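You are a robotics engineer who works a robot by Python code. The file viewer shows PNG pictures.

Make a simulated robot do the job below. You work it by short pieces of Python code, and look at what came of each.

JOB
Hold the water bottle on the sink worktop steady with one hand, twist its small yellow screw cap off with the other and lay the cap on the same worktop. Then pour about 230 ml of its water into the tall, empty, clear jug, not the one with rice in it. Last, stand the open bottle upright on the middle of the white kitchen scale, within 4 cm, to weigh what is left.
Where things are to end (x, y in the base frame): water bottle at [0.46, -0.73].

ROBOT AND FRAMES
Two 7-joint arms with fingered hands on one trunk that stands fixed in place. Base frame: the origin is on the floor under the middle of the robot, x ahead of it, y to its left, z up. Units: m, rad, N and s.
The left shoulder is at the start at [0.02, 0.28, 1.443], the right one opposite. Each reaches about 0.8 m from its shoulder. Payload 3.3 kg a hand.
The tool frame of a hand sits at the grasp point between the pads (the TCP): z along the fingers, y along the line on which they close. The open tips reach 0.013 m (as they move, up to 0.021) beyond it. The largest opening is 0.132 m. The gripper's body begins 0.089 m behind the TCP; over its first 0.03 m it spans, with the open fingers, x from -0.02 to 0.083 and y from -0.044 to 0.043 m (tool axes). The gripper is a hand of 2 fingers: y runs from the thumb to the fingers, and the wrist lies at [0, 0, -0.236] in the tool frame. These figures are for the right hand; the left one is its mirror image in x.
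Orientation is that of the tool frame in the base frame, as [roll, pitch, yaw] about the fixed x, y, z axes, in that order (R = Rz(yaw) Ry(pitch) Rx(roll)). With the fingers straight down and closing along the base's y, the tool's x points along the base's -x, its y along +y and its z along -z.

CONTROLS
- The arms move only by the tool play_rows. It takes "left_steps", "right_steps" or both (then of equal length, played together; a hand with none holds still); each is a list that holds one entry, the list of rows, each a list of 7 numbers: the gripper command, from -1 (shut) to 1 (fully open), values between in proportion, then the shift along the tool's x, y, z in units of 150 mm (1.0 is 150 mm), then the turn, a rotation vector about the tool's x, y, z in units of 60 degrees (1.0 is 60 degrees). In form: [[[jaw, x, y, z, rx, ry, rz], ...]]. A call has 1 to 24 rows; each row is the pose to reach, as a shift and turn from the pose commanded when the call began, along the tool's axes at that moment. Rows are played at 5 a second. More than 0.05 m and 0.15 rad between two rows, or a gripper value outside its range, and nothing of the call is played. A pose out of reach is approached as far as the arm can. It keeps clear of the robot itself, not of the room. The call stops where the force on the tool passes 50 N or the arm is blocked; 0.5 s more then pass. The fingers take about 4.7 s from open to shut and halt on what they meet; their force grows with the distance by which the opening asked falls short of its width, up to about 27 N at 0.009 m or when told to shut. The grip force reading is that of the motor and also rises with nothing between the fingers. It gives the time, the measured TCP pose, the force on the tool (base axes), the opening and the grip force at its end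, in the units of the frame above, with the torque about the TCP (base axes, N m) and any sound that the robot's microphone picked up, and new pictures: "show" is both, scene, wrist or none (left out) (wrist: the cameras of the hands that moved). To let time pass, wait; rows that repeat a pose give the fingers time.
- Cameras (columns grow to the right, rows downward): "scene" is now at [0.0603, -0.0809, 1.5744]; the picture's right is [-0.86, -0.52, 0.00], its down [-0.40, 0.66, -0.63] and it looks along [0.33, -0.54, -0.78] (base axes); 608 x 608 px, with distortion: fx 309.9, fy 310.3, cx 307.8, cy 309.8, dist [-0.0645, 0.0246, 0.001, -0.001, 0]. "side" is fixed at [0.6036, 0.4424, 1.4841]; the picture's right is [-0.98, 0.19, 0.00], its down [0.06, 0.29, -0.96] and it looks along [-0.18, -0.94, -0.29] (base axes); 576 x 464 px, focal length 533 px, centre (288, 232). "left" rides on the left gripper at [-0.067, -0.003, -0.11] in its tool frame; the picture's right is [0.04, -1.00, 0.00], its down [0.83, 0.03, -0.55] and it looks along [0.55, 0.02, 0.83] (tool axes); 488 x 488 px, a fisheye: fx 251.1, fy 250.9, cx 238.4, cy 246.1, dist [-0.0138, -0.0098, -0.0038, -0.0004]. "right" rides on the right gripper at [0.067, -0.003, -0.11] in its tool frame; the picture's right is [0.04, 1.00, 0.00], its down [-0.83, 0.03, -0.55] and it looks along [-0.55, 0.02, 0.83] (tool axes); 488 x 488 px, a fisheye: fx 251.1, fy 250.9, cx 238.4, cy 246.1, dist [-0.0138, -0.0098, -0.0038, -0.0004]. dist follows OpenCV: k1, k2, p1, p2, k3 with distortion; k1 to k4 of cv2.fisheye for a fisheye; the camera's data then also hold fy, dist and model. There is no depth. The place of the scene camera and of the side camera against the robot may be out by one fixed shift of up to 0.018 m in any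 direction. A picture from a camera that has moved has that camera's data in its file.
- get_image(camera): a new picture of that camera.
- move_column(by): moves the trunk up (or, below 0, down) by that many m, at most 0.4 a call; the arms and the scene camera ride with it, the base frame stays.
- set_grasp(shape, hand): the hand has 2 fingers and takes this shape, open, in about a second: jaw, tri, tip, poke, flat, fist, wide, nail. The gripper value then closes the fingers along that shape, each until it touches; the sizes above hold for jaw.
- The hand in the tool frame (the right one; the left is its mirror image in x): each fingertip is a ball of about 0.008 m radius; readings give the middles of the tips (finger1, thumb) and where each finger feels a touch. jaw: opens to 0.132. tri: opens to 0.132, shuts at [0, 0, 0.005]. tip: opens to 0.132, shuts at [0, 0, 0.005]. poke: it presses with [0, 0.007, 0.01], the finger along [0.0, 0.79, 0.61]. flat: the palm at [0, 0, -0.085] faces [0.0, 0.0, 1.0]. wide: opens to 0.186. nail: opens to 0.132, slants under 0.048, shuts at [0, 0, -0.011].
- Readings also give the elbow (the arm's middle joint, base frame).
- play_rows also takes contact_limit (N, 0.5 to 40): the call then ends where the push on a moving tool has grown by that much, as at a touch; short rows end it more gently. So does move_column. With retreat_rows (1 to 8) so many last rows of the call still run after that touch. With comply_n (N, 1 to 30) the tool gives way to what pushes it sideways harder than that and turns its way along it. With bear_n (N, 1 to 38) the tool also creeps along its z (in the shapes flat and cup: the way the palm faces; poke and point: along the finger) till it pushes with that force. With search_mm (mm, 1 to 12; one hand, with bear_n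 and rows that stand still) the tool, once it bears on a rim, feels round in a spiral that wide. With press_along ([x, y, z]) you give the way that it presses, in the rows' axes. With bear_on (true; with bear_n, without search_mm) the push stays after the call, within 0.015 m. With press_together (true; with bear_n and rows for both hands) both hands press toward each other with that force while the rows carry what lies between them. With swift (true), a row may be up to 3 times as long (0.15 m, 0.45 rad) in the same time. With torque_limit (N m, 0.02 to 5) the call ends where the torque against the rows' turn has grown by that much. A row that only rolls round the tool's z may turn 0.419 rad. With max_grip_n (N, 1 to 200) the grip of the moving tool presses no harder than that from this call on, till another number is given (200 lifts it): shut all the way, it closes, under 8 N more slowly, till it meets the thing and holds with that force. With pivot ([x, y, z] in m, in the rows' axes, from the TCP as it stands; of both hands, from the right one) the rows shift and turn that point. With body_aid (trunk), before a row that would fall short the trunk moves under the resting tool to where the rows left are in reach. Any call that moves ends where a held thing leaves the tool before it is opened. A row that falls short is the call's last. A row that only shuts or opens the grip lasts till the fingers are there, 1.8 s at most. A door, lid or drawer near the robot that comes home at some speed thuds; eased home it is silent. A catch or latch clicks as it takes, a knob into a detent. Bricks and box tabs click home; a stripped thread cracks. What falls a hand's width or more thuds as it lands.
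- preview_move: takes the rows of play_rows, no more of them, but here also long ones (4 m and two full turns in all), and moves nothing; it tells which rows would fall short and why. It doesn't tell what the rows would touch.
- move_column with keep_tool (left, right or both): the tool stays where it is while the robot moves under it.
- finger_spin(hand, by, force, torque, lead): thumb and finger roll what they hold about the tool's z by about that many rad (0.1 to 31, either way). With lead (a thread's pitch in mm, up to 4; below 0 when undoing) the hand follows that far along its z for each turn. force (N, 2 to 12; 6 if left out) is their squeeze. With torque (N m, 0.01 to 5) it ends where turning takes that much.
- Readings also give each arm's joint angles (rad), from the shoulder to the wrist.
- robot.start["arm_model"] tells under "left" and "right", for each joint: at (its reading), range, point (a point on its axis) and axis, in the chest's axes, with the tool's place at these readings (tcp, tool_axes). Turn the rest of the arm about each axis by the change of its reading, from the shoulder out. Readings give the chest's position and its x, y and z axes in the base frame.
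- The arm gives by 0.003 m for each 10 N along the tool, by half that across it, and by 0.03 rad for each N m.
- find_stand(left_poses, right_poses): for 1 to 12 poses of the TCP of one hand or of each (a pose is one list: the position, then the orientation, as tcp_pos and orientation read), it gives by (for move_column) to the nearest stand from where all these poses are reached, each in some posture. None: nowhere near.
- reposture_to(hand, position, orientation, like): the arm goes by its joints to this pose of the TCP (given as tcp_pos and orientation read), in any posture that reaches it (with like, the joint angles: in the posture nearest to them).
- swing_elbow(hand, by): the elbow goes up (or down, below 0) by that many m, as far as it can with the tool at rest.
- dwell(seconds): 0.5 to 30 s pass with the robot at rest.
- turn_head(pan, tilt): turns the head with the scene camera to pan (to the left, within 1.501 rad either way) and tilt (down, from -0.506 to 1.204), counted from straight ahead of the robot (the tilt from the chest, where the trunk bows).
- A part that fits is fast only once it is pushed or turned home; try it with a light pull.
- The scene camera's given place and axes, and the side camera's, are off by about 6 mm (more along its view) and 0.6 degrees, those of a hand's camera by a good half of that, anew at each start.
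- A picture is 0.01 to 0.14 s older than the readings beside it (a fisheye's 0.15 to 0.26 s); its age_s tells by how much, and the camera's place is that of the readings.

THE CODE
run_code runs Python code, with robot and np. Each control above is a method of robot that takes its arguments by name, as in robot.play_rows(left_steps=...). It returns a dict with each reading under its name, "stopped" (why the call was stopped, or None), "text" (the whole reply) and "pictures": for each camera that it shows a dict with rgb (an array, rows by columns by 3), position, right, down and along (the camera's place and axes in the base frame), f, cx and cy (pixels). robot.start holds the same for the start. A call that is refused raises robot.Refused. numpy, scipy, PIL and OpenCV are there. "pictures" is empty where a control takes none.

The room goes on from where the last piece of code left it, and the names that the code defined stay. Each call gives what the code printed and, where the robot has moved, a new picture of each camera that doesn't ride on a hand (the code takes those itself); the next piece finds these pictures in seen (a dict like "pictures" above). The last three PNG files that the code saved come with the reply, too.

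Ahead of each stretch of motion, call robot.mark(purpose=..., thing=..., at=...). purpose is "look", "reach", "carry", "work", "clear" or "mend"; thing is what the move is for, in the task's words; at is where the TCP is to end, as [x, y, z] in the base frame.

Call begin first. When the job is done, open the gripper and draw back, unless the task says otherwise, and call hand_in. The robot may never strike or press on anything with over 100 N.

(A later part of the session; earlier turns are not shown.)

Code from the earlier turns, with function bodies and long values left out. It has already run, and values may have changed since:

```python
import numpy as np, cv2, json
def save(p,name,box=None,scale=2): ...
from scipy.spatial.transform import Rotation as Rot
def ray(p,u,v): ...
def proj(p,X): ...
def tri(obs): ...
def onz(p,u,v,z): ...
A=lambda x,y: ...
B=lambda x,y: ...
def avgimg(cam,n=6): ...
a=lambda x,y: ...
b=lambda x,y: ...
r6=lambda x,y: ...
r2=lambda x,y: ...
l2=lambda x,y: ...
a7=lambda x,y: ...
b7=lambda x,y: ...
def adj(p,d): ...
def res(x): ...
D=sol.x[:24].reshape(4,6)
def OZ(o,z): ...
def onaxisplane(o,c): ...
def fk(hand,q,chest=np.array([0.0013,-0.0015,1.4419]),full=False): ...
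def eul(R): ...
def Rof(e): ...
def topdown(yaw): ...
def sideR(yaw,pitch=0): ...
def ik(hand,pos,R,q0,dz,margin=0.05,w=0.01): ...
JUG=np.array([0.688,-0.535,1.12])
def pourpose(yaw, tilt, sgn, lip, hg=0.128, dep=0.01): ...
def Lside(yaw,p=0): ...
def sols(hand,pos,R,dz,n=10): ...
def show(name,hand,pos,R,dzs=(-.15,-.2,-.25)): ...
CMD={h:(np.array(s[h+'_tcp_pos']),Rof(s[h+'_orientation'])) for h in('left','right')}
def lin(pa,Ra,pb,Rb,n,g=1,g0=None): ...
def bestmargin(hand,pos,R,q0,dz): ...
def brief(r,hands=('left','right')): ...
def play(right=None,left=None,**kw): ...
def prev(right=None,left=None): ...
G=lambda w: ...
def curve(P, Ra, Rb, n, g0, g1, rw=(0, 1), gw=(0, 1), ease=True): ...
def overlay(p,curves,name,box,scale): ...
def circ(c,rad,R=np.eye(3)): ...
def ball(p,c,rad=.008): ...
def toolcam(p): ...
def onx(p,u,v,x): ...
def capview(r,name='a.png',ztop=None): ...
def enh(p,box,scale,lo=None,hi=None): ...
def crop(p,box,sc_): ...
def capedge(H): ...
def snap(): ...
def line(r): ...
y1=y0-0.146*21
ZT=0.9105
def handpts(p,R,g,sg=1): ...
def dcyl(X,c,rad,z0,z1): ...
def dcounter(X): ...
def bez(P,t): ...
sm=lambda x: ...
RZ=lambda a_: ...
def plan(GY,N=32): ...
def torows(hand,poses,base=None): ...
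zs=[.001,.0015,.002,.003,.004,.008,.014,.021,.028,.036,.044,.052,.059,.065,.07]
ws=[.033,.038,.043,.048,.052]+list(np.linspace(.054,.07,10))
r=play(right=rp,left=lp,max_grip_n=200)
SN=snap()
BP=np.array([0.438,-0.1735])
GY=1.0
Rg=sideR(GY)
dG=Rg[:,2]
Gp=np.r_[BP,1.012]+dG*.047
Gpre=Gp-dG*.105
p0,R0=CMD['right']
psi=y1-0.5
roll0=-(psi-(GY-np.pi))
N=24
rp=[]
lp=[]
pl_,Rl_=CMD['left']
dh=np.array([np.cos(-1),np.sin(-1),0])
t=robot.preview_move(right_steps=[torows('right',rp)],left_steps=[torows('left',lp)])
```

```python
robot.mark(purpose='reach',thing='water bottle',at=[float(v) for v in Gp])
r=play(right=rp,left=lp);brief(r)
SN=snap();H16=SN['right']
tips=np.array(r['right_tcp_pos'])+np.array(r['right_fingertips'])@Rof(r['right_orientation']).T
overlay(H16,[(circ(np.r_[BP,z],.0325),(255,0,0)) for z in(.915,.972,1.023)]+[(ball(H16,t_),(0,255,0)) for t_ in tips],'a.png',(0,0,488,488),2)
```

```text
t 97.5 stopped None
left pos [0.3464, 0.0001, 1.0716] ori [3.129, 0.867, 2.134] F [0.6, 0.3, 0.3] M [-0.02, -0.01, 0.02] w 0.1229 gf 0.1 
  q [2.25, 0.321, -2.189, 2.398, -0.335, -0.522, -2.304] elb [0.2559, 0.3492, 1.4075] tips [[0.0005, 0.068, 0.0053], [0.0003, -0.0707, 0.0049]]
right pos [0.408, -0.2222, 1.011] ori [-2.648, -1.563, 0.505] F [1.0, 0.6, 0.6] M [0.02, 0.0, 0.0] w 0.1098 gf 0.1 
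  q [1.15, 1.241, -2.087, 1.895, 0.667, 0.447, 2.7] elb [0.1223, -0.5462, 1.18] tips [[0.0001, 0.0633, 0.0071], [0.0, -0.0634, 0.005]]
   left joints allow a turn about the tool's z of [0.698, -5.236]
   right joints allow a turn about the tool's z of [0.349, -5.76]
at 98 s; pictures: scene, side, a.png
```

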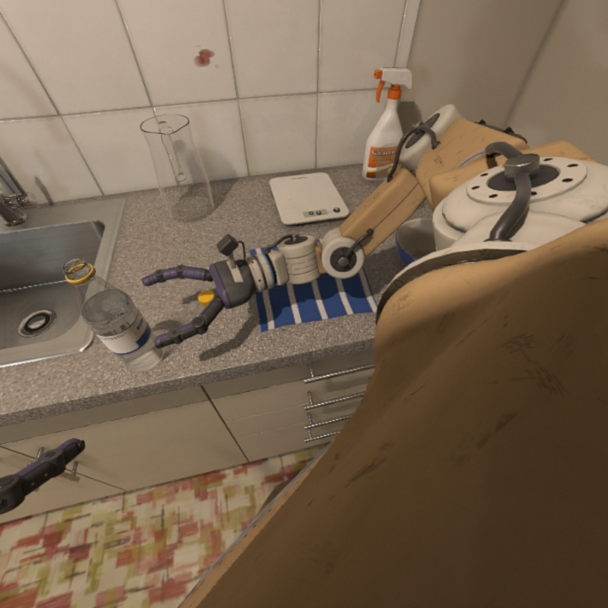

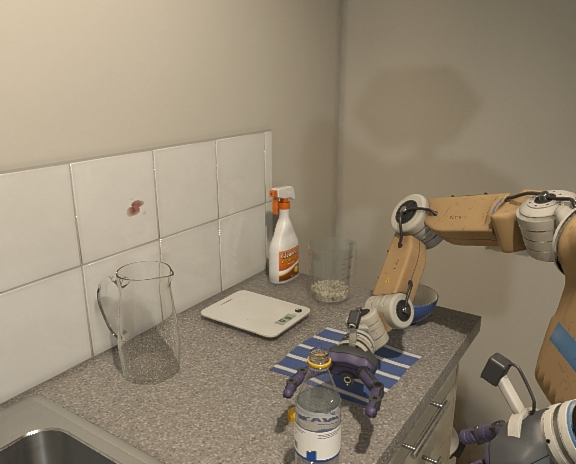

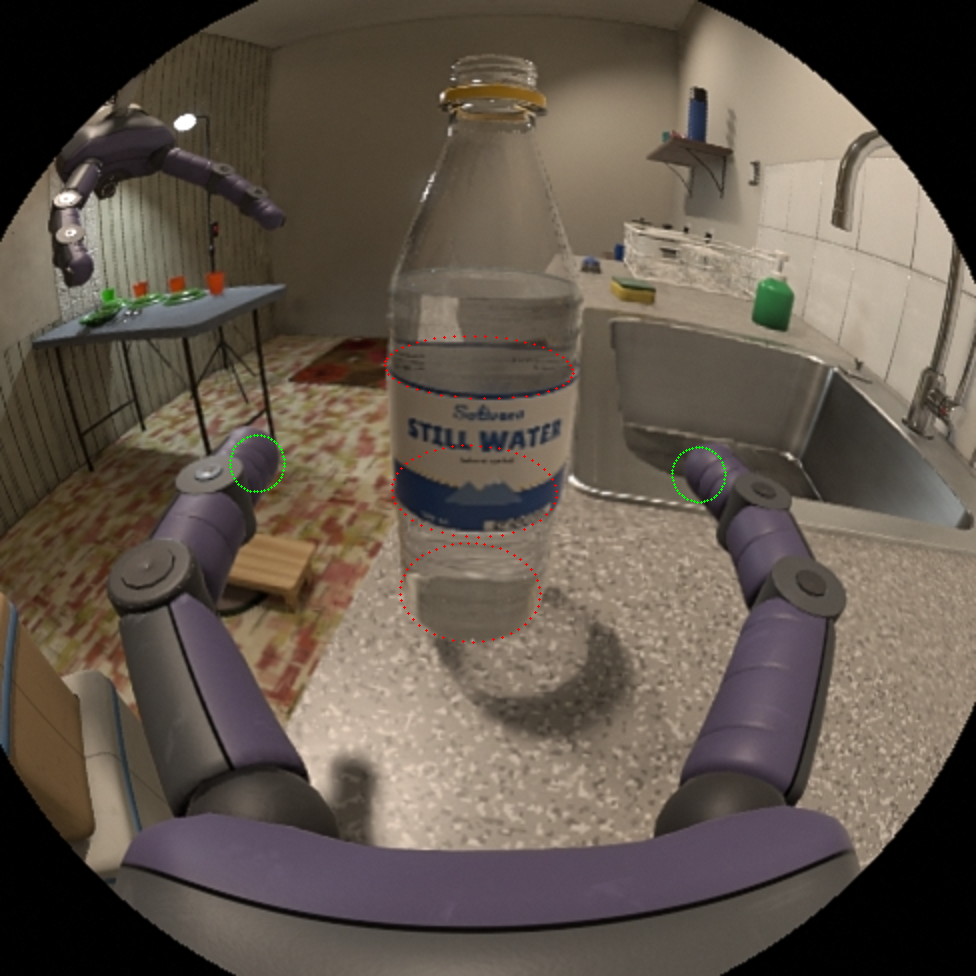

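```python
Hs=avgimg('right',6)
save(Hs,'a.png',(180,15,305,215),6);save(Hs,'b.png',(180,190,305,330),7)
JS0=avgimg('side',6);JC0=avgimg('scene',6)
```

```text
at 98 s; pictures: a.png, b.png
```

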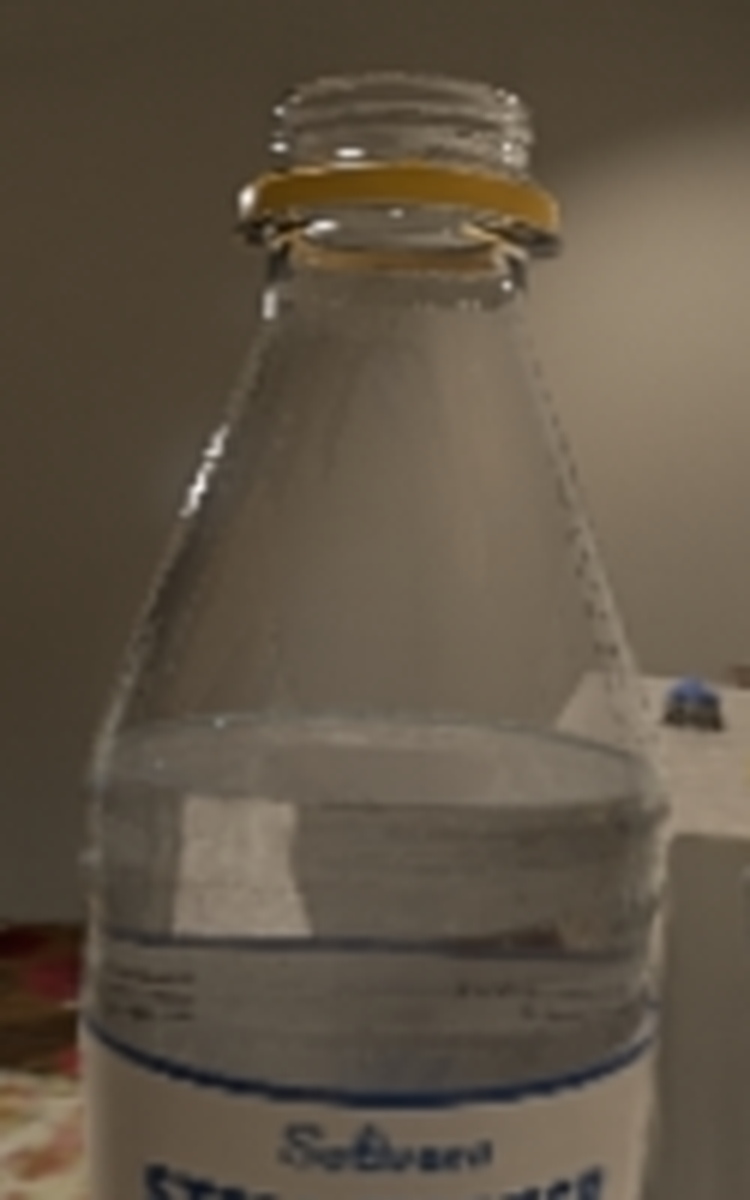

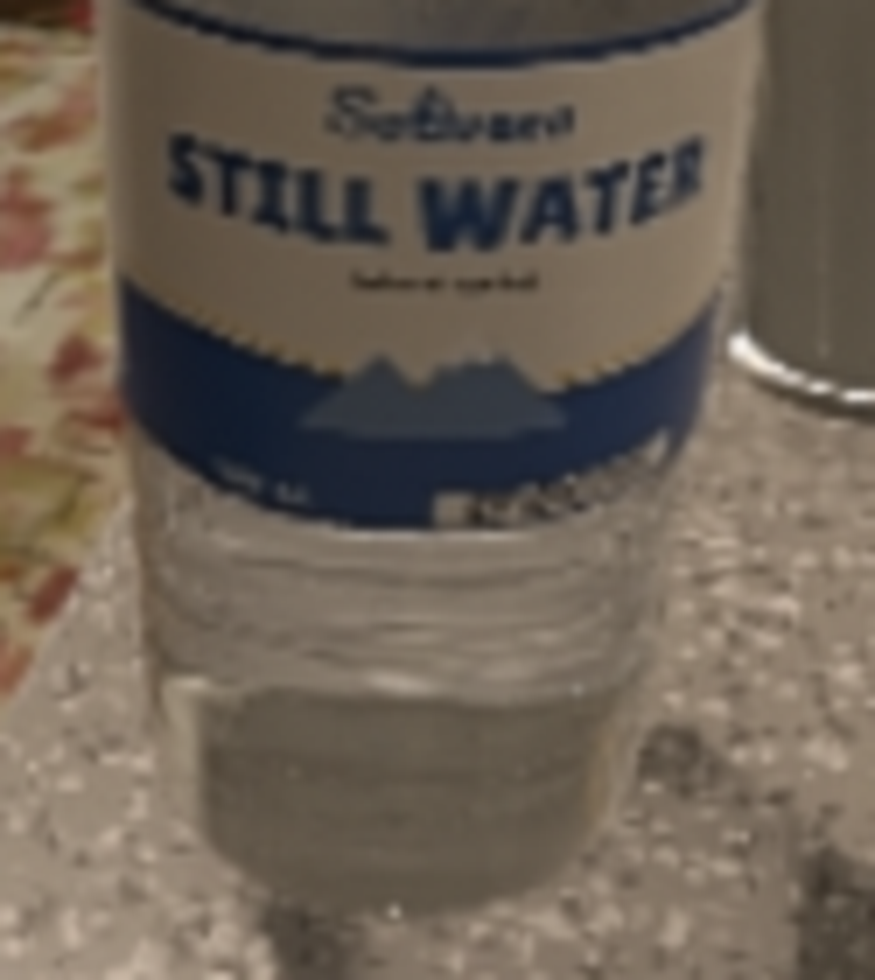

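```python
def sil(p,u,v,c):
    o,d=ray(p,u,v);t=((c-o[:2])@d[:2])/(d[:2]@d[:2]);X=o+t*d
    return np.array([np.sign(np.cross(np.r_[d[:2],0],np.r_[c-X[:2],0])[2])*np.hypot(*(X[:2]-c)),X[2]-ZT])
fa=lambda x,y:(180+x/6-.5,15+y/6-.5);fb=lambda x,y:(180+x/7-.5,190+y/7-.5)
for f,L,R_ in[(fa,(282,98),(526,103)),(fa,(240,205),(560,220)),(fa,(266,275),(525,285)),(fa,(263,320),(527,330)),(fa,(212,435),(566,445)),(fa,(165,555),(600,565)),(fa,(118,680),(640,690)),(fa,(93,760),(660,780)),(fa,(83,850),(666,870)),(fa,(83,1010),(660,1015)),(fb,(122,380),(708,390)),(fb,(143,640),(662,650)),(fb,(168,790),(625,790))]:
    a_=sil(Hs,*f(*L),BP);b_=sil(Hs,*f(*R_),BP);print('r',round((b_[0]-a_[0])/2,4),'off',round((b_[0]+a_[0])/2,4),'h',round((a_[1]+b_[1])/2,4))
# water level: near edge
o,d=ray(Hs,*fa(380,803));t=(np.hypot(*(BP-o[:2]))-.0305)/np.hypot(*d[:2]);print('level',(o+t*d)[2]-ZT)
o,d=ray(Hs,*fa(380,715));t=(np.hypot(*(BP-o[:2]))+.0305)/np.hypot(*d[:2]);print('level far',(o+t*d)[2]-ZT)
```

```text
r 0.0125 off 0.001 h 0.2173
r 0.0164 off 0.0011 h 0.2035
r 0.0133 off 0.001 h 0.1953
r 0.0136 off 0.0011 h 0.1901
r 0.0183 off 0.001 h 0.1771
r 0.0228 off 0.0009 h 0.1639
r 0.0279 off 0.001 h 0.1504
r 0.0308 off 0.0012 h 0.1412
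r 0.0322 off 0.0014 h 0.1312
r 0.0331 off 0.0017 h 0.1133
r 0.0329 off 0.0017 h 0.0635
r 0.0326 off 0.0016 h 0.0248
r 0.031 off 0.0016 h -0.0021
level 0.14180782764936983
level far 0.14121070769891675
at 98 s; pictures: none, as the robot has not moved
```

```python
PH=np.array([0,.004,.012,.12,.130,.140,.149,.162,.175,.188,.193,.2145]);PRo=np.array([.027,.031,.0325,.0325,.0318,.0304,.0275,.0225,.018,.0134,.013,.0125])
def vol(tilt,wall=.0008,rl=.0108,head=0,level=None):
    h=np.linspace(.003,.2145,800);rr=np.interp(h,PH,PRo)-wall;rr=np.where(h>.19,rl,rr)
    if level: return (np.pi*rr**2*(h<level)).sum()*(h[1]-h[0])*1e6
    y=np.clip((-rl+((.2145-h)*np.cos(tilt)+head)/np.sin(tilt))/rr,-1,1)
    return (rr**2*(np.pi/2+np.arcsin(y)+y*np.sqrt(1-y*y))).sum()*(h[1]-h[0])*1e6
for w in(.0005,.0015): print('V0',vol(0,w,level=.140),[(d_,round(vol(np.radians(d_),w))) for d_ in(65,70,72,74,76,78,80,82,84,85,86,87,88,89,90,92)])
BP=np.array([0.438,-0.1735])-0.0015*dG[:2];Gp=np.r_[BP,1.012]+dG*.047
HG=1.012-ZT;DEP=.047
def lip_tool(): return np.array([.2145-HG,-.0125,-DEP])
def pourR(yaw,tilt): return sideR(yaw)@RZ(-tilt)
def pose_lip(yaw,tilt,lip): R=pourR(yaw,tilt);return np.array(lip)-R@lip_tool(),R
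def pose_c(yaw,tilt,c): R=pourR(yaw,tilt);return np.array(c)+R[:,2]*DEP,R
for PY in(-0.5,-0.65,-0.8):
    pd=-sideR(PY)[:,1];lip=JUG-0.02*pd+[0,0,.025]
    pp,RR=pose_lip(PY,1.53,lip);cE=pp-RR[:,2]*DEP
    seq=[(Gp,Rg,0),(Gp+[0,0,.03],Rg,0)]+[(*pose_c(GY+(PY-GY)*u,0,bez([np.r_[BP,1.04],[.5,-.35,1.07],np.r_[cE[:2],1.09]],u)),0) for u in np.linspace(.125,1,8)]
    seq+=[(*pose_lip(PY,t_,lip),0) for t_ in(1.2,1.4,1.6,1.2)]+[(*pose_c(PY,0,np.r_[cE[:2],1.09]),0),(*pose_c(-.785,0,[.457,-.727,1.05]),0),(*pose_c(-.785,0,[.457,-.727,1.028]),0),(*pose_c(-.785,0,[.37,-.64,1.04]),0)]
    print(PY,cE,robot.preview_move(right_steps=[torows('right',seq)])['text'].split('\n')[0])
```

```text
V0 436.0239905875454 [(65, 501), (70, 482), (72, 470), (74, 455), (76, 435), (78, 408), (80, 371), (82, 327), (84, 281), (85, 258), (86, 234), (87, 210), (88, 187), (89, 164), (90, 141), (92, 98)]
V0 409.04775179684384 [(65, 470), (70, 453), (72, 442), (74, 428), (76, 410), (78, 385), (80, 350), (82, 308), (84, 264), (85, 241), (86, 218), (87, 195), (88, 172), (89, 150), (90, 128), (92, 88)]
-0.5 [ 0.624  -0.6521  1.1529] every row is in reach
-0.65 [ 0.6073 -0.6412  1.1529] every row is in reach
-0.8 [ 0.5923 -0.628   1.1529] every row is in reach
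at 98 s; pictures: scene, side
```

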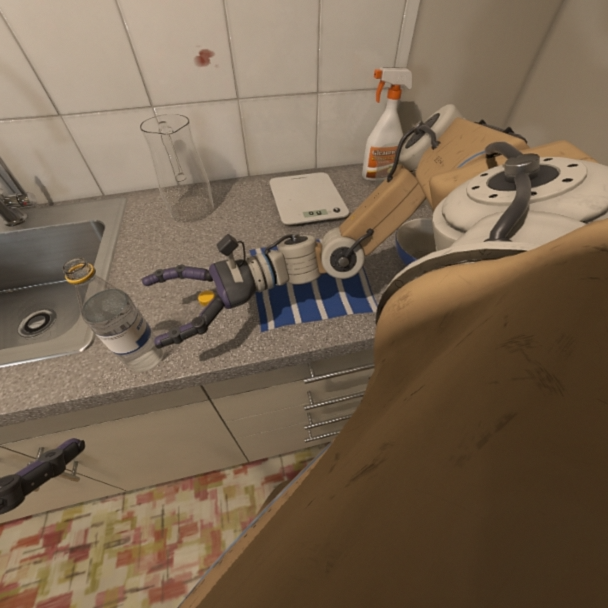

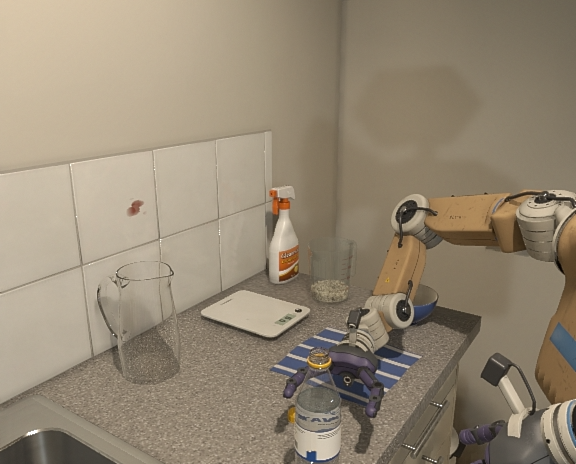

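```python
r=robot.set_grasp(shape='jaw',hand='right')
rp=curve([CMD['right'][0],Gp],Rg,Rg,13,1,G(.062))+[(Gp,Rg,G(w)) for w in(.055,.048,.042,.036,.030)]+[(Gp,Rg,-1)]*6
print([round(min(dcyl(X,BP,.033,ZT,1.05)-rad for X,rad in handpts(*q)[:6]),3) for q in rp[:14]])
r=play(right=rp);brief(r,['right'])
SN=snap();H17=SN['right'];save(H17,'a.png',None,2);save(SN['scene'],'b.png',(40,230,220,390),6)
```

```text
[np.float64(0.043), np.float64(0.038), np.float64(0.032), np.float64(0.026), np.float64(0.02), np.float64(0.016), np.float64(0.013), np.float64(0.013), np.float64(0.013), np.float64(0.012), np.float64(0.011), np.float64(0.009), np.float64(0.008), np.float64(0.006)]
t 105.3 stopped None
right pos [0.4633, -0.1346, 1.0122] ori [-2.517, -1.562, 0.373] F [0.8, 1.6, 0.5] M [-0.03, 0.02, -0.01] w 0.014 gf 27.2 
  q [1.173, 0.948, -2.014, 1.798, 0.63, 0.225, 2.738] elb [0.1928, -0.5032, 1.1556] tips [[-0.0005, -0.0012, -0.0009], [0.0004, -0.0119, 0.0013]]
   left_mean force [-0.06, 0.1, 0.17]
   right_mean force [0.42, -0.05, 0.16]
   right_touch [[-0.0004, 0.0242, -0.0306], [-0.0009, -0.0246, -0.0269]]
   right joints allow a turn about the tool's z of [0.349, -5.76]
at 105 s; pictures: scene, side, a.png, b.png
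```

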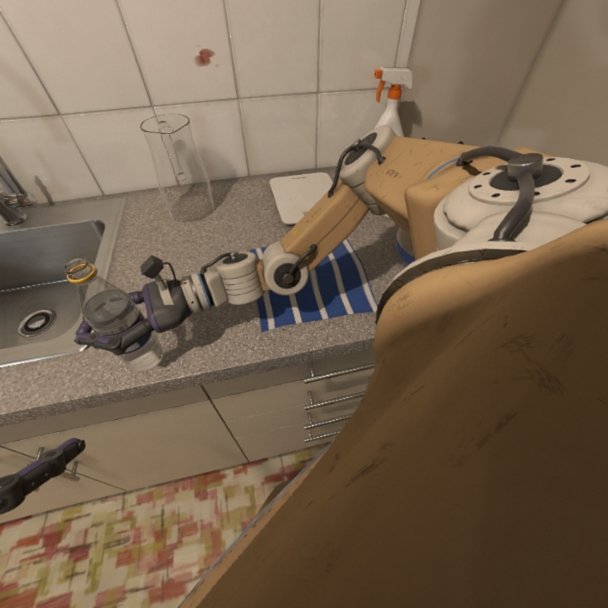

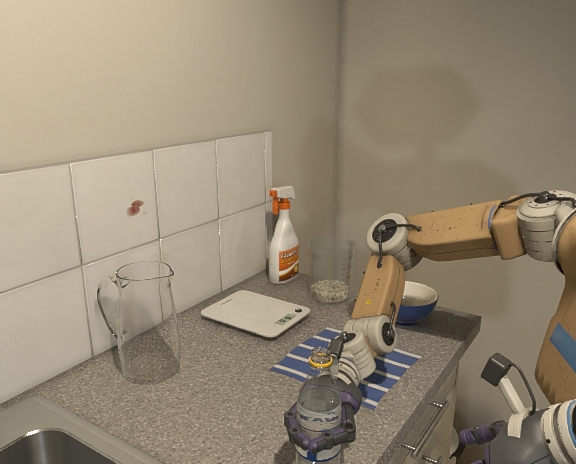

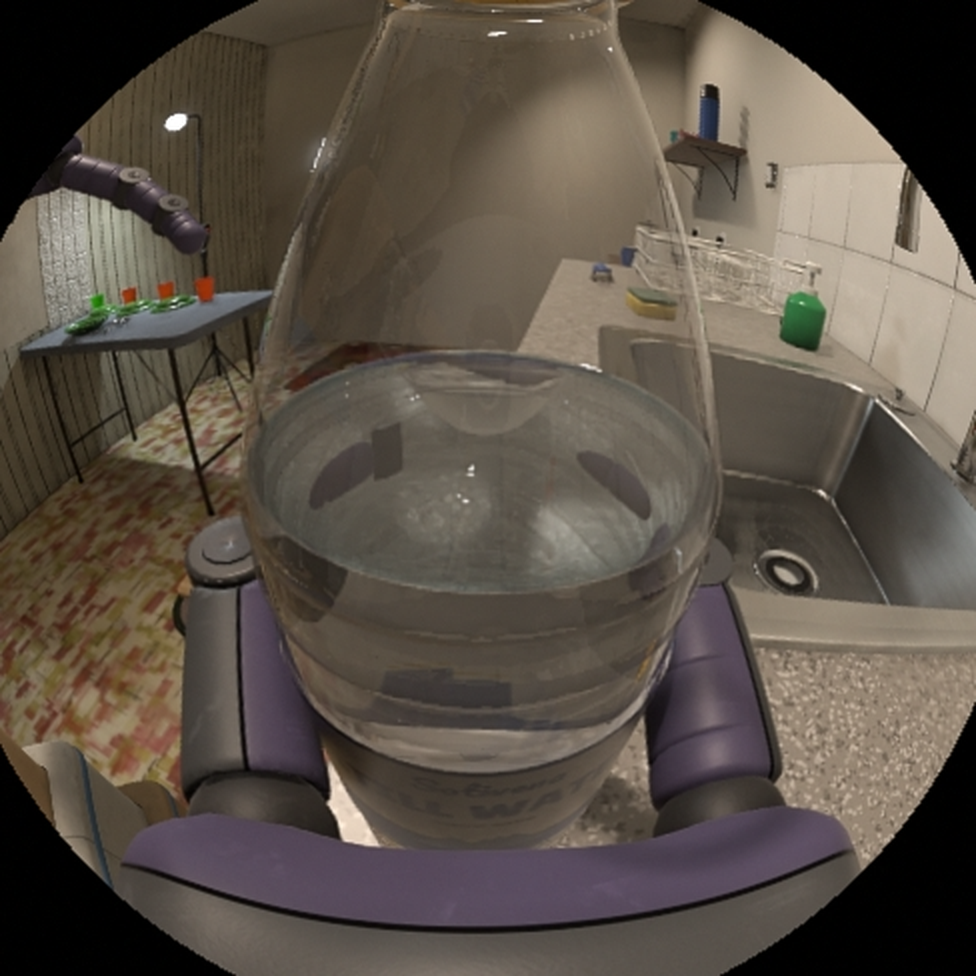

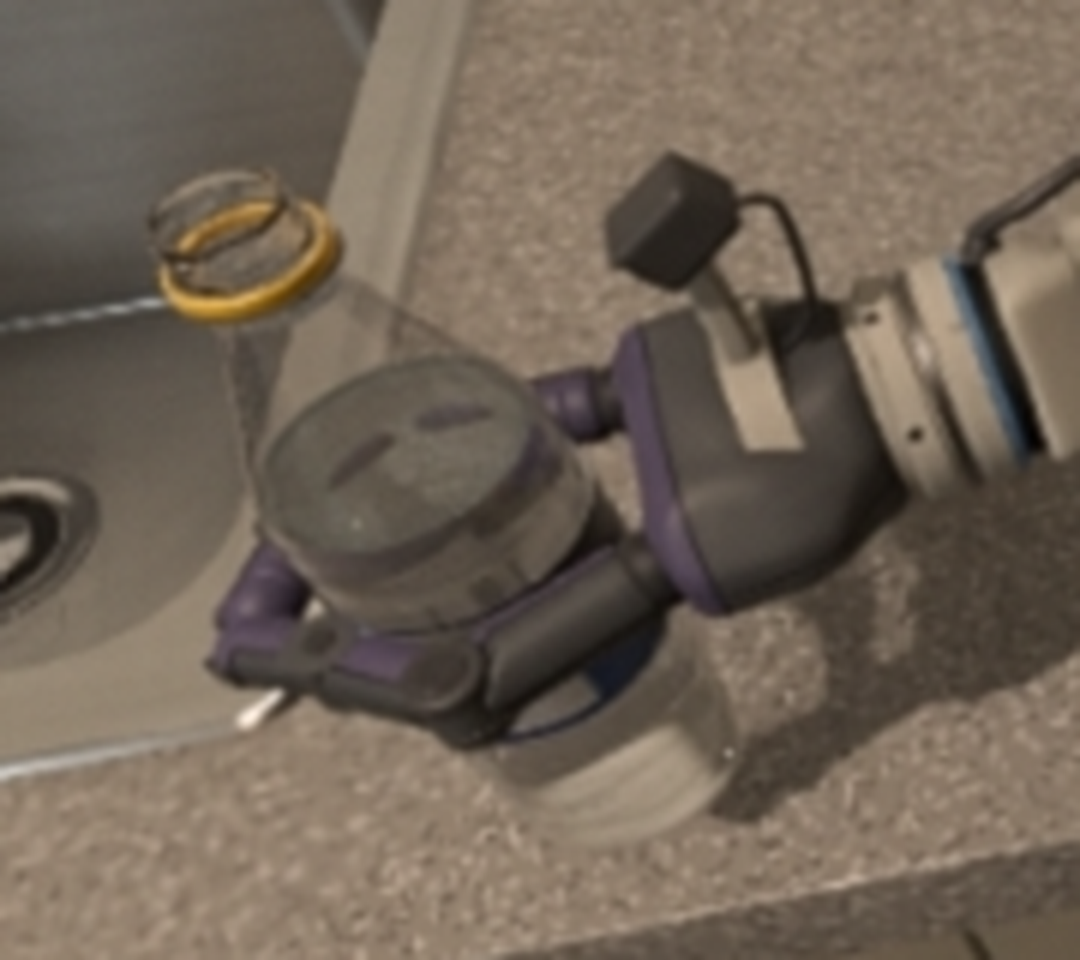

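```python
PY=-0.72;pd=-sideR(PY)[:,1]
robot.mark(purpose='carry',thing='water bottle',at=[float(v) for v in pose_lip(PY,1.15,JUG-0.02*pd+[0,0,.035])[0]])
rp=curve([Gp,Gp+[0,0,.02],Gp+[.002,-.008,.03]],Rg,Rg,5,-1,-1)
r=play(right=rp);brief(r,['right'])
SN=snap();H18=SN['right'];save(H18,'a.png',None,2);save(SN['scene'],'b.png',(40,210,220,380),6)
```

```text
t 106.6 stopped None
right pos [0.4648, -0.1435, 1.0416] ori [-1.752, -1.565, -0.389] F [0.8, 0.5, -4.2] M [0.17, -0.11, -0.02] w 0.0137 gf 27.4 
  q [1.237, 1.014, -1.99, 1.873, 0.567, 0.213, 2.761] elb [0.1837, -0.5155, 1.1716] tips [[-0.0005, -0.0005, -0.0002], [0.0004, -0.0119, 0.0013]]
   right_touch [[-0.0008, 0.0282, -0.0494], [-0.0005, -0.0256, -0.0279]]
   right joints allow a turn about the tool's z of [0.175, -5.934]
at 107 s; pictures: scene, side, a.png, b.png
```

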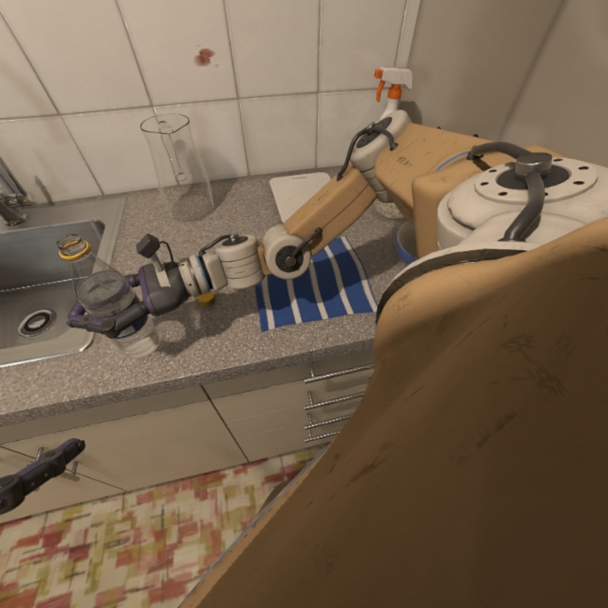

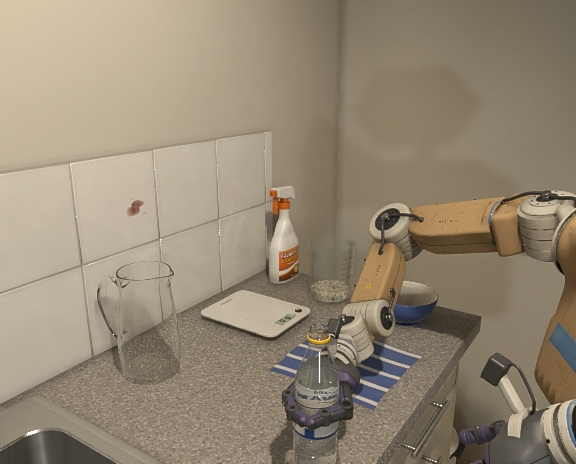

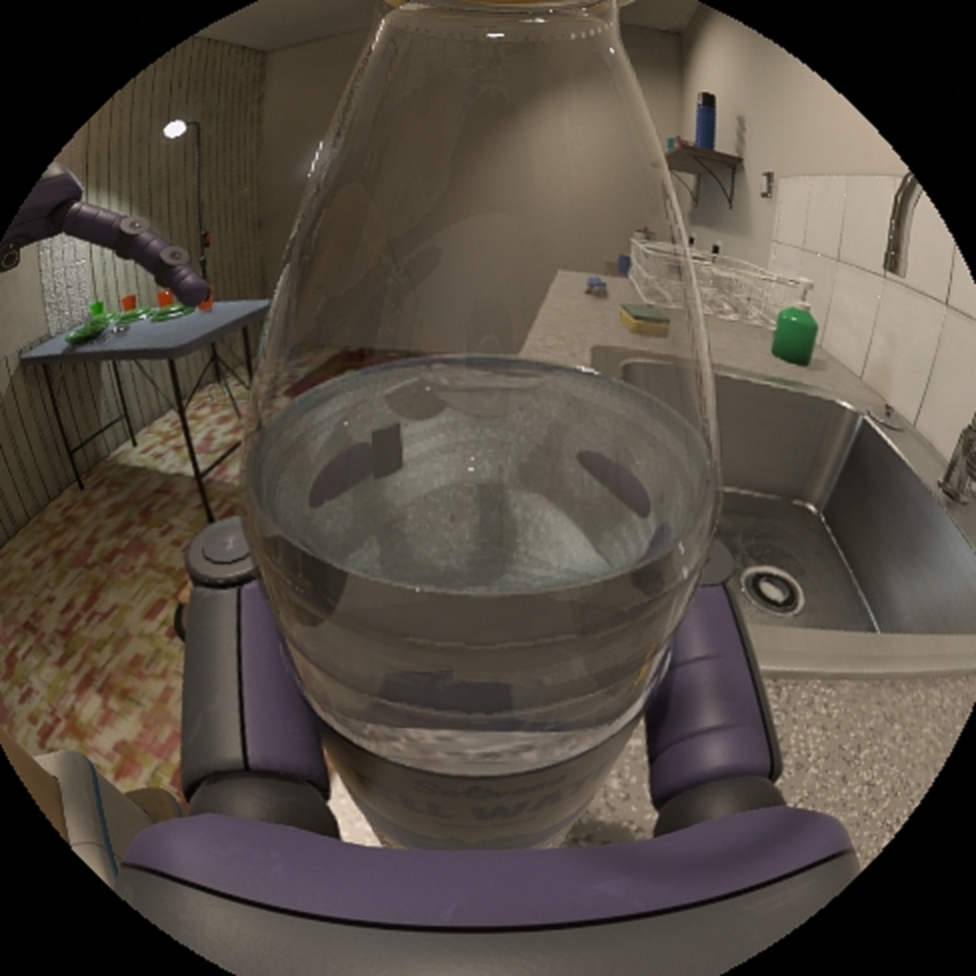

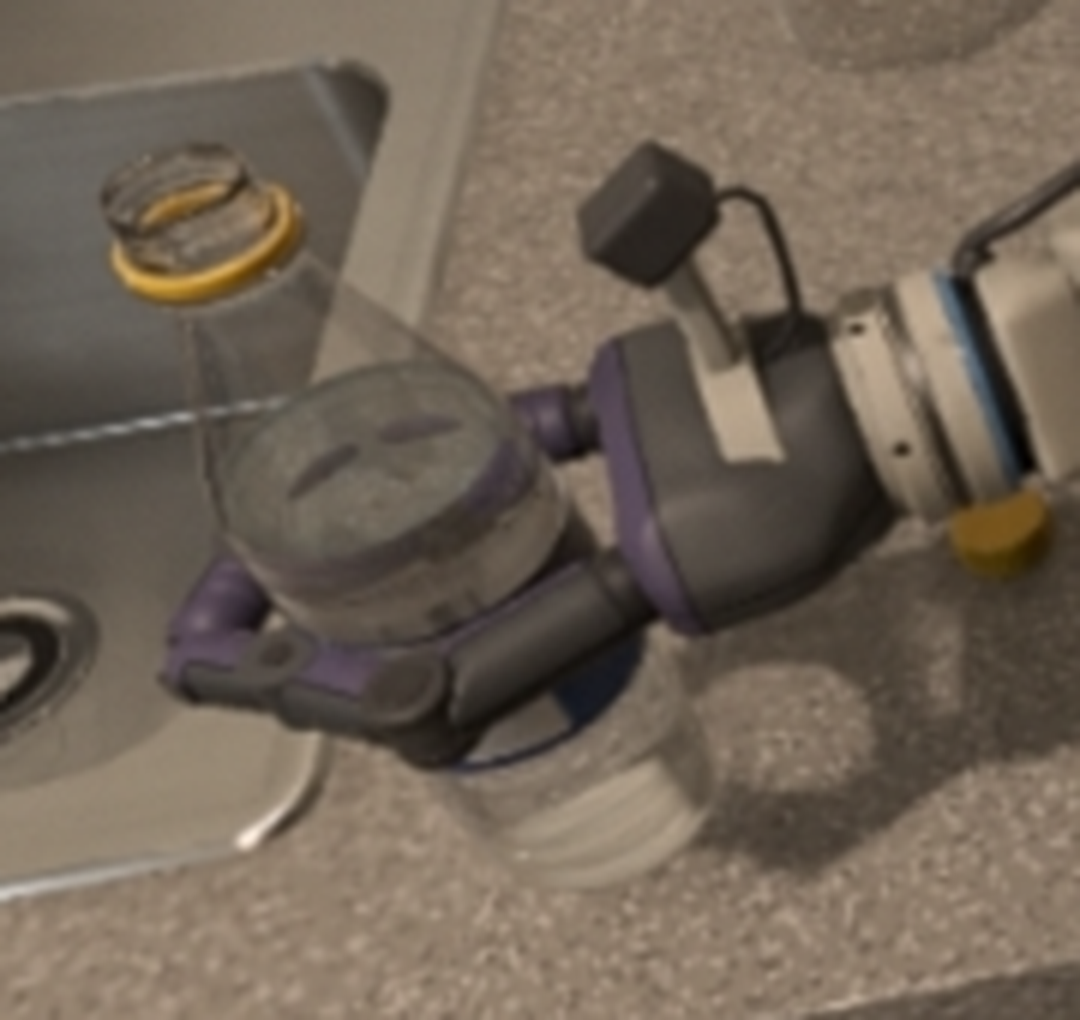

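```python
def botpts(p,R): return [(p+R@np.array([h-HG,0,-DEP]),float(np.interp(h,PH,PRo))+(.004 if .197<h<.205 else 0)) for h in np.r_[np.linspace(.02,.19,18),.2,.207]]
def jugclear(p,R): return min(dcyl(X,JUG[:2],.056,ZT,JUG[2])-rad for X,rad in botpts(p,R)+handpts(p,R,-1))
def wallclear(p,R): return min((1.414-(X[0]-X[1]))/1.414-rad for X,rad in botpts(p,R)+handpts(p,R,-1))
def lipat(deg): return JUG+pd*np.interp(deg,[50,60,72,90],[-.045,-.032,-.02,-.02])+[0,0,np.interp(deg,[50,60,72,80,90],[.042,.040,.034,.028,.026])]
for d_ in(55,60,65,72,80,88,92): print(d_,round(jugclear(*pose_lip(PY,np.radians(d_),lipat(d_))),3),round(wallclear(*pose_lip(PY,np.radians(d_),lipat(d_))),3))
T0=np.radians(55);pE,RE=pose_lip(PY,T0,lipat(55));cE=pE-RE[:,2]*DEP
c0=CMD['right'][0]-Rg[:,2]*DEP;rp=[]
for i in range(1,25):
    u=i/24;v=.25*u+.75*sm(u)
    c=bez([c0,[.47,-.33,1.09],[.52,-.58,1.115],cE],v)
    rp.append((*pose_c(GY+(PY-GY)*(.4*min(1,u/.88)+.6*sm(u/.88)),T0*sm((u-.42)/.58),c),-1))
print('step',max(np.linalg.norm(Rot.from_matrix(a_[1].T@b_[1]).as_rotvec()) for a_,b_ in zip(rp,rp[1:])),max(np.linalg.norm(a_[0]-b_[0]) for a_,b_ in zip(rp,rp[1:])))
cl=[round(jugclear(*q[:2]),3) for q in rp];print(np.array(cl),cE)
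t=robot.preview_move(right_steps=[torows('right',rp)]);print(t['text'])
```

```text
55 0.016 0.065
60 0.014 0.065
65 0.013 0.065
72 0.012 0.065
80 0.013 0.065
88 0.018 0.065
92 0.021 0.066
step 0.13302749436604722 0.03713104821259542
[0.293 0.296 0.29  0.28  0.262 0.242 0.221 0.199 0.175 0.148 0.121 0.093 0.071 0.055 0.042 0.038 0.04  0.04  0.034 0.029 0.024 0.02  0.018 0.016] [ 0.5969 -0.6389  1.1064]
every row is in reach
right fingertips at the last pose, as now bent (base frame): [[0.633, -0.669, 1.106], [0.638, -0.665, 1.096]]
at 107 s; pictures: scene, side
```

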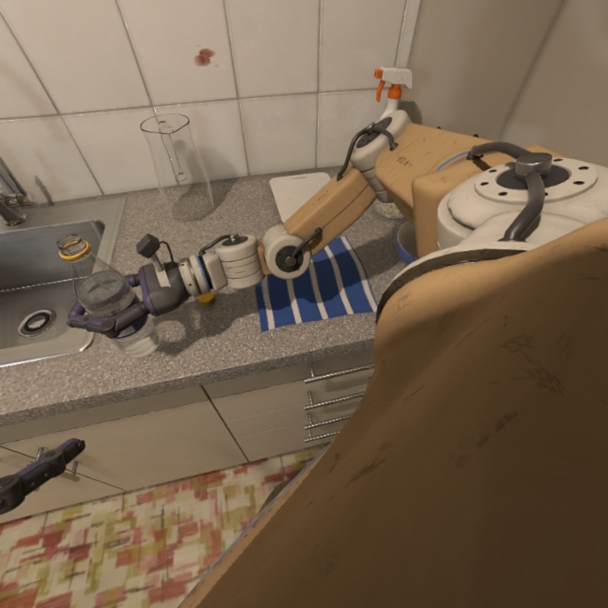

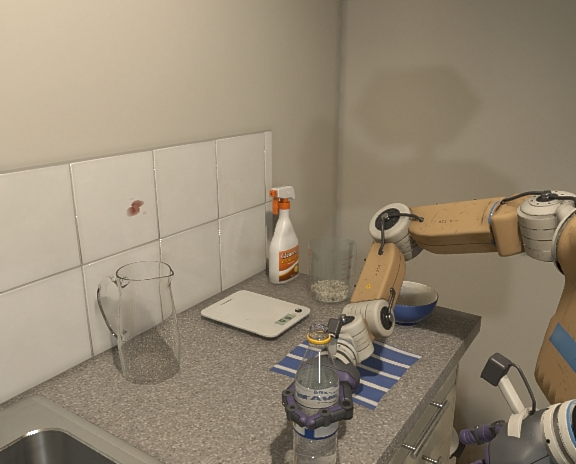

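```python
r=play(right=rp);brief(r,['right'])
def pourview(r):
    SN=snap();p=np.array(r['right_tcp_pos']);R=Rof(r['right_orientation'])
    ring=circ(p+R@[.2015-HG,0,-DEP],.016,R[:,[1,2,0]])[::3];mouth=circ(p+R@[.2145-HG,0,-DEP],.0125,R[:,[1,2,0]])[::3]
    cv=[(ring,(255,0,0)),(mouth,(0,0,255)),(circ(JUG,.05)[::2],(0,255,0))]
    overlay(adj(SN['side'],D[0]),cv,'a.png',(85,205,275,395),6)
    overlay(adj(SN['scene'],D[1]),cv,'b.png',(125,70,295,230),6)
    save(SN['right'],'c.png',None,2)
    print('tilt',np.degrees(np.arccos(R[2,0])));return SN
PS=[pourview(r)]
```

```text
t 112.0 stopped None
right pos [0.6333, -0.6692, 1.105] ori [1.57, -0.605, 0.853] F [0.2, 0.2, -3.1] M [-0.06, -0.19, 0.0] w 0.0124 gf 26.7 
  q [1.401, 0.988, -1.89, 1.094, 0.339, -0.864, 2.353] elb [0.1992, -0.5106, 1.2038] tips [[0.0002, 0.0015, 0.0007], [-0.0002, -0.011, 0.0003]]
   right_touch [[-0.0001, 0.0274, -0.0489], [-0.0002, -0.0245, -0.0267]]
   right joints allow a turn about the tool's z of [4.538, -5.934]
tilt 55.33605339458519
at 112 s; pictures: scene, side, a.png, b.png, c.png
```

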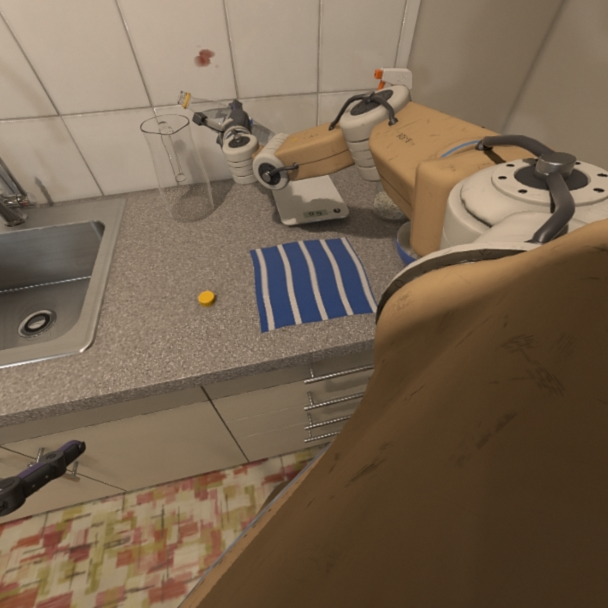

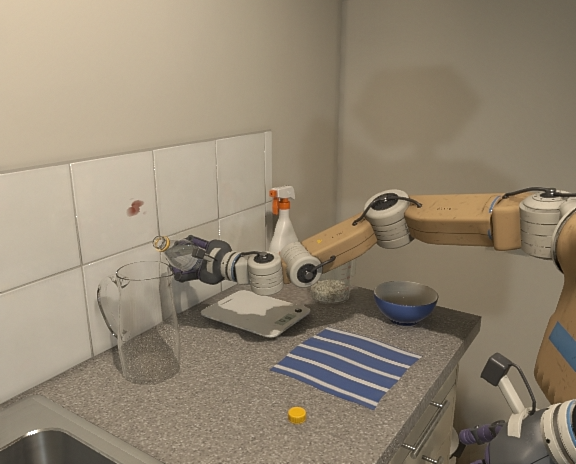

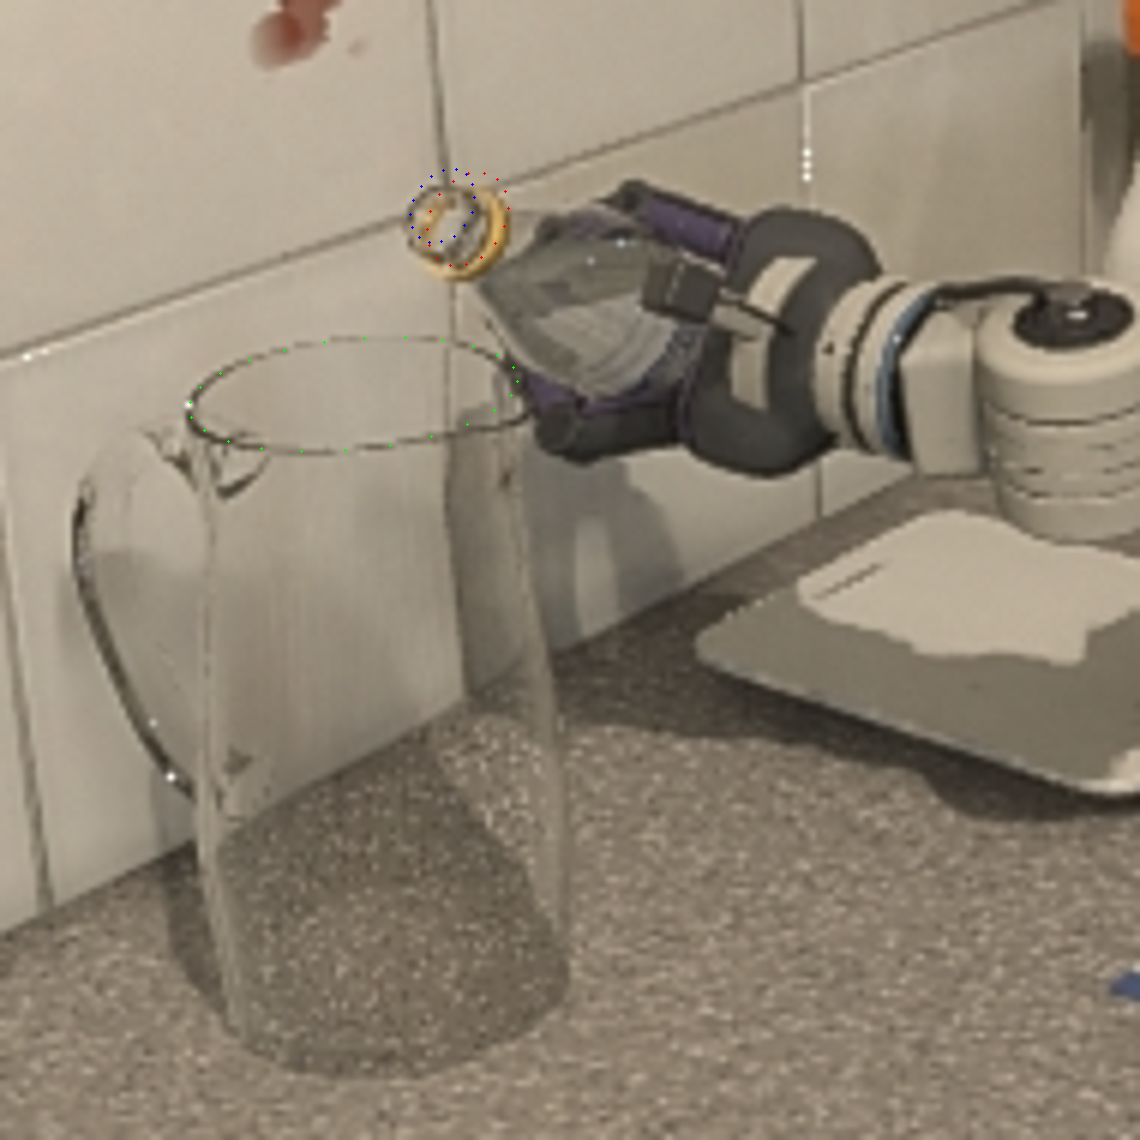

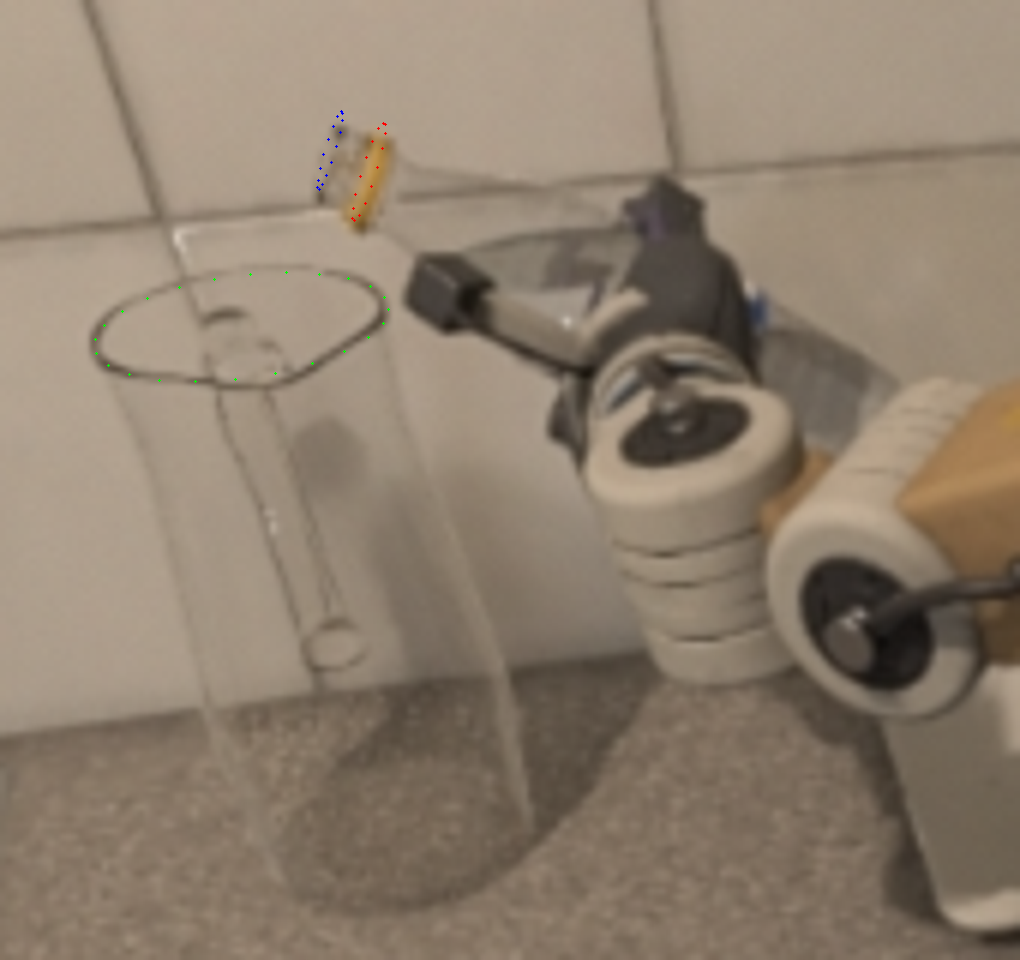

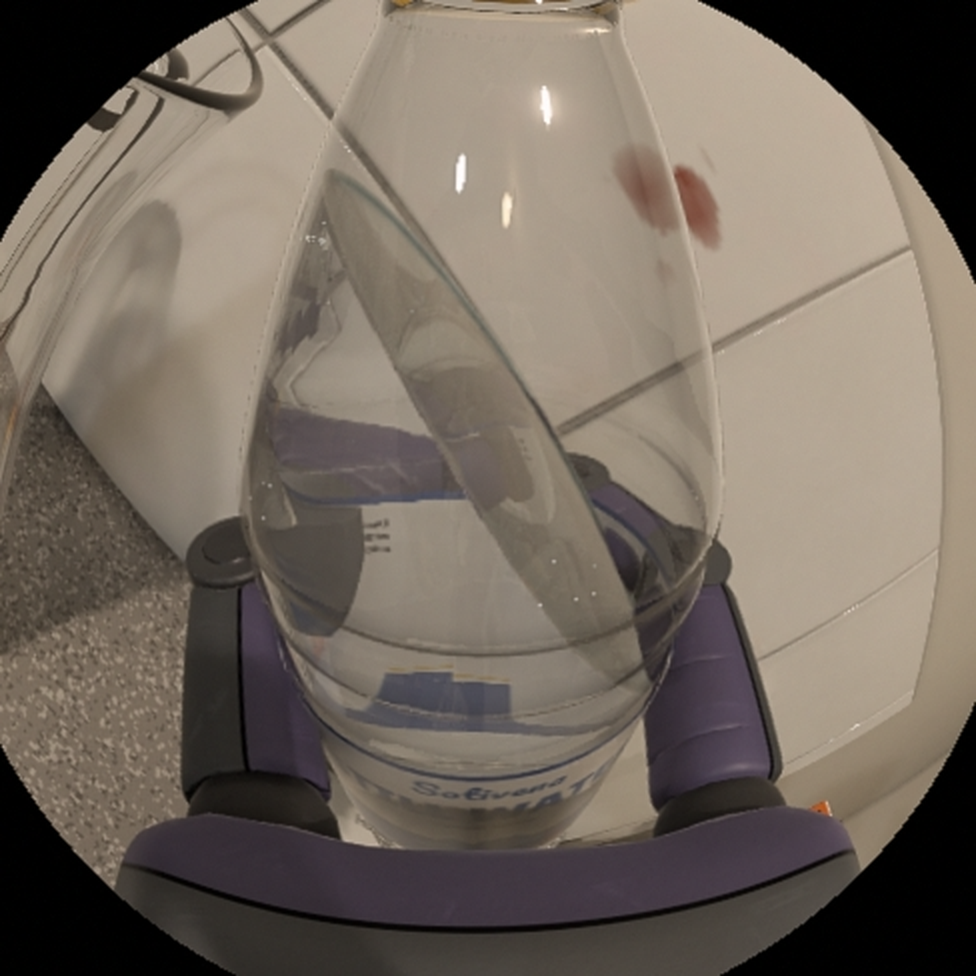

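```python
def lipat(deg): return JUG+pd*np.interp(deg,[50,60,68,90],[-.045,-.032,-.021,-.02])+[-.001,0,np.interp(deg,[50,55,60,72,80,90],[.042,.041,.043,.037,.031,.028])]
def tiltrows(degs): return [(*pose_lip(PY,np.radians(d_),lipat(d_)),-1) for d_ in degs]
robot.mark(purpose='work',thing='water bottle, poured into the tall empty jug',at=[float(v) for v in tiltrows([87])[0][0]])
r=play(right=tiltrows([56.5,59,62,64.5,66.5,67.5,68]));brief(r,['right'])
r=robot.dwell(seconds=6);brief(r)
PS.append(pourview(r))
```

```text
t 114.3 stopped None
right pos [0.6367, -0.6634, 1.1264] ori [1.577, -0.384, 0.848] F [-0.3, -0.1, -4.3] M [-0.07, -0.18, -0.01] w 0.0127 gf 27.3 
  q [1.492, 1.002, -1.92, 1.143, 0.253, -0.888, 2.157] elb [0.1981, -0.5095, 1.2183] tips [[0.0003, -0.0012, -0.0012], [0.0002, -0.0119, 0.0005]]
   right_touch [[-0.0008, 0.0227, -0.0313], [0.0003, -0.0243, -0.0275]]
   right joints allow a turn about the tool's z of [4.887, -5.76]
t 120.3 stopped None
left pos [0.3464, -0.0, 1.0716] ori [3.129, 0.867, 2.134] F [0.2, 0.4, 0.4] M [-0.01, -0.02, 0.02] w 0.1229 gf 0.1 
  q [2.248, 0.323, -2.19, 2.403, -0.335, -0.529, -2.306] elb [0.2551, 0.3486, 1.4066] tips [[0.0005, 0.068, 0.0053], [0.0003, -0.0707, 0.0049]]
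right pos [0.6368, -0.6635, 1.1266] ori [1.577, -0.384, 0.848] F [-0.2, 0.3, -4.6] M [-0.04, -0.22, 0.02] w 0.0127 gf 26.7 
  q [1.492, 1.0, -1.92, 1.143, 0.253, -0.888, 2.157] elb [0.1981, -0.5095, 1.2183] tips [[0.0003, -0.0012, -0.0012], [0.0002, -0.0119, 0.0005]]
   left_mean force [-0.01, -0.08, 0.03]
   right_mean force [0.03, 0.0, -4.13]
   right_touch [[0.0008, 0.0233, -0.0304], [0.0002, -0.0244, -0.028]]
tilt 67.9984206669764
at 120 s; pictures: scene, side, a.png, b.png, c.png
```

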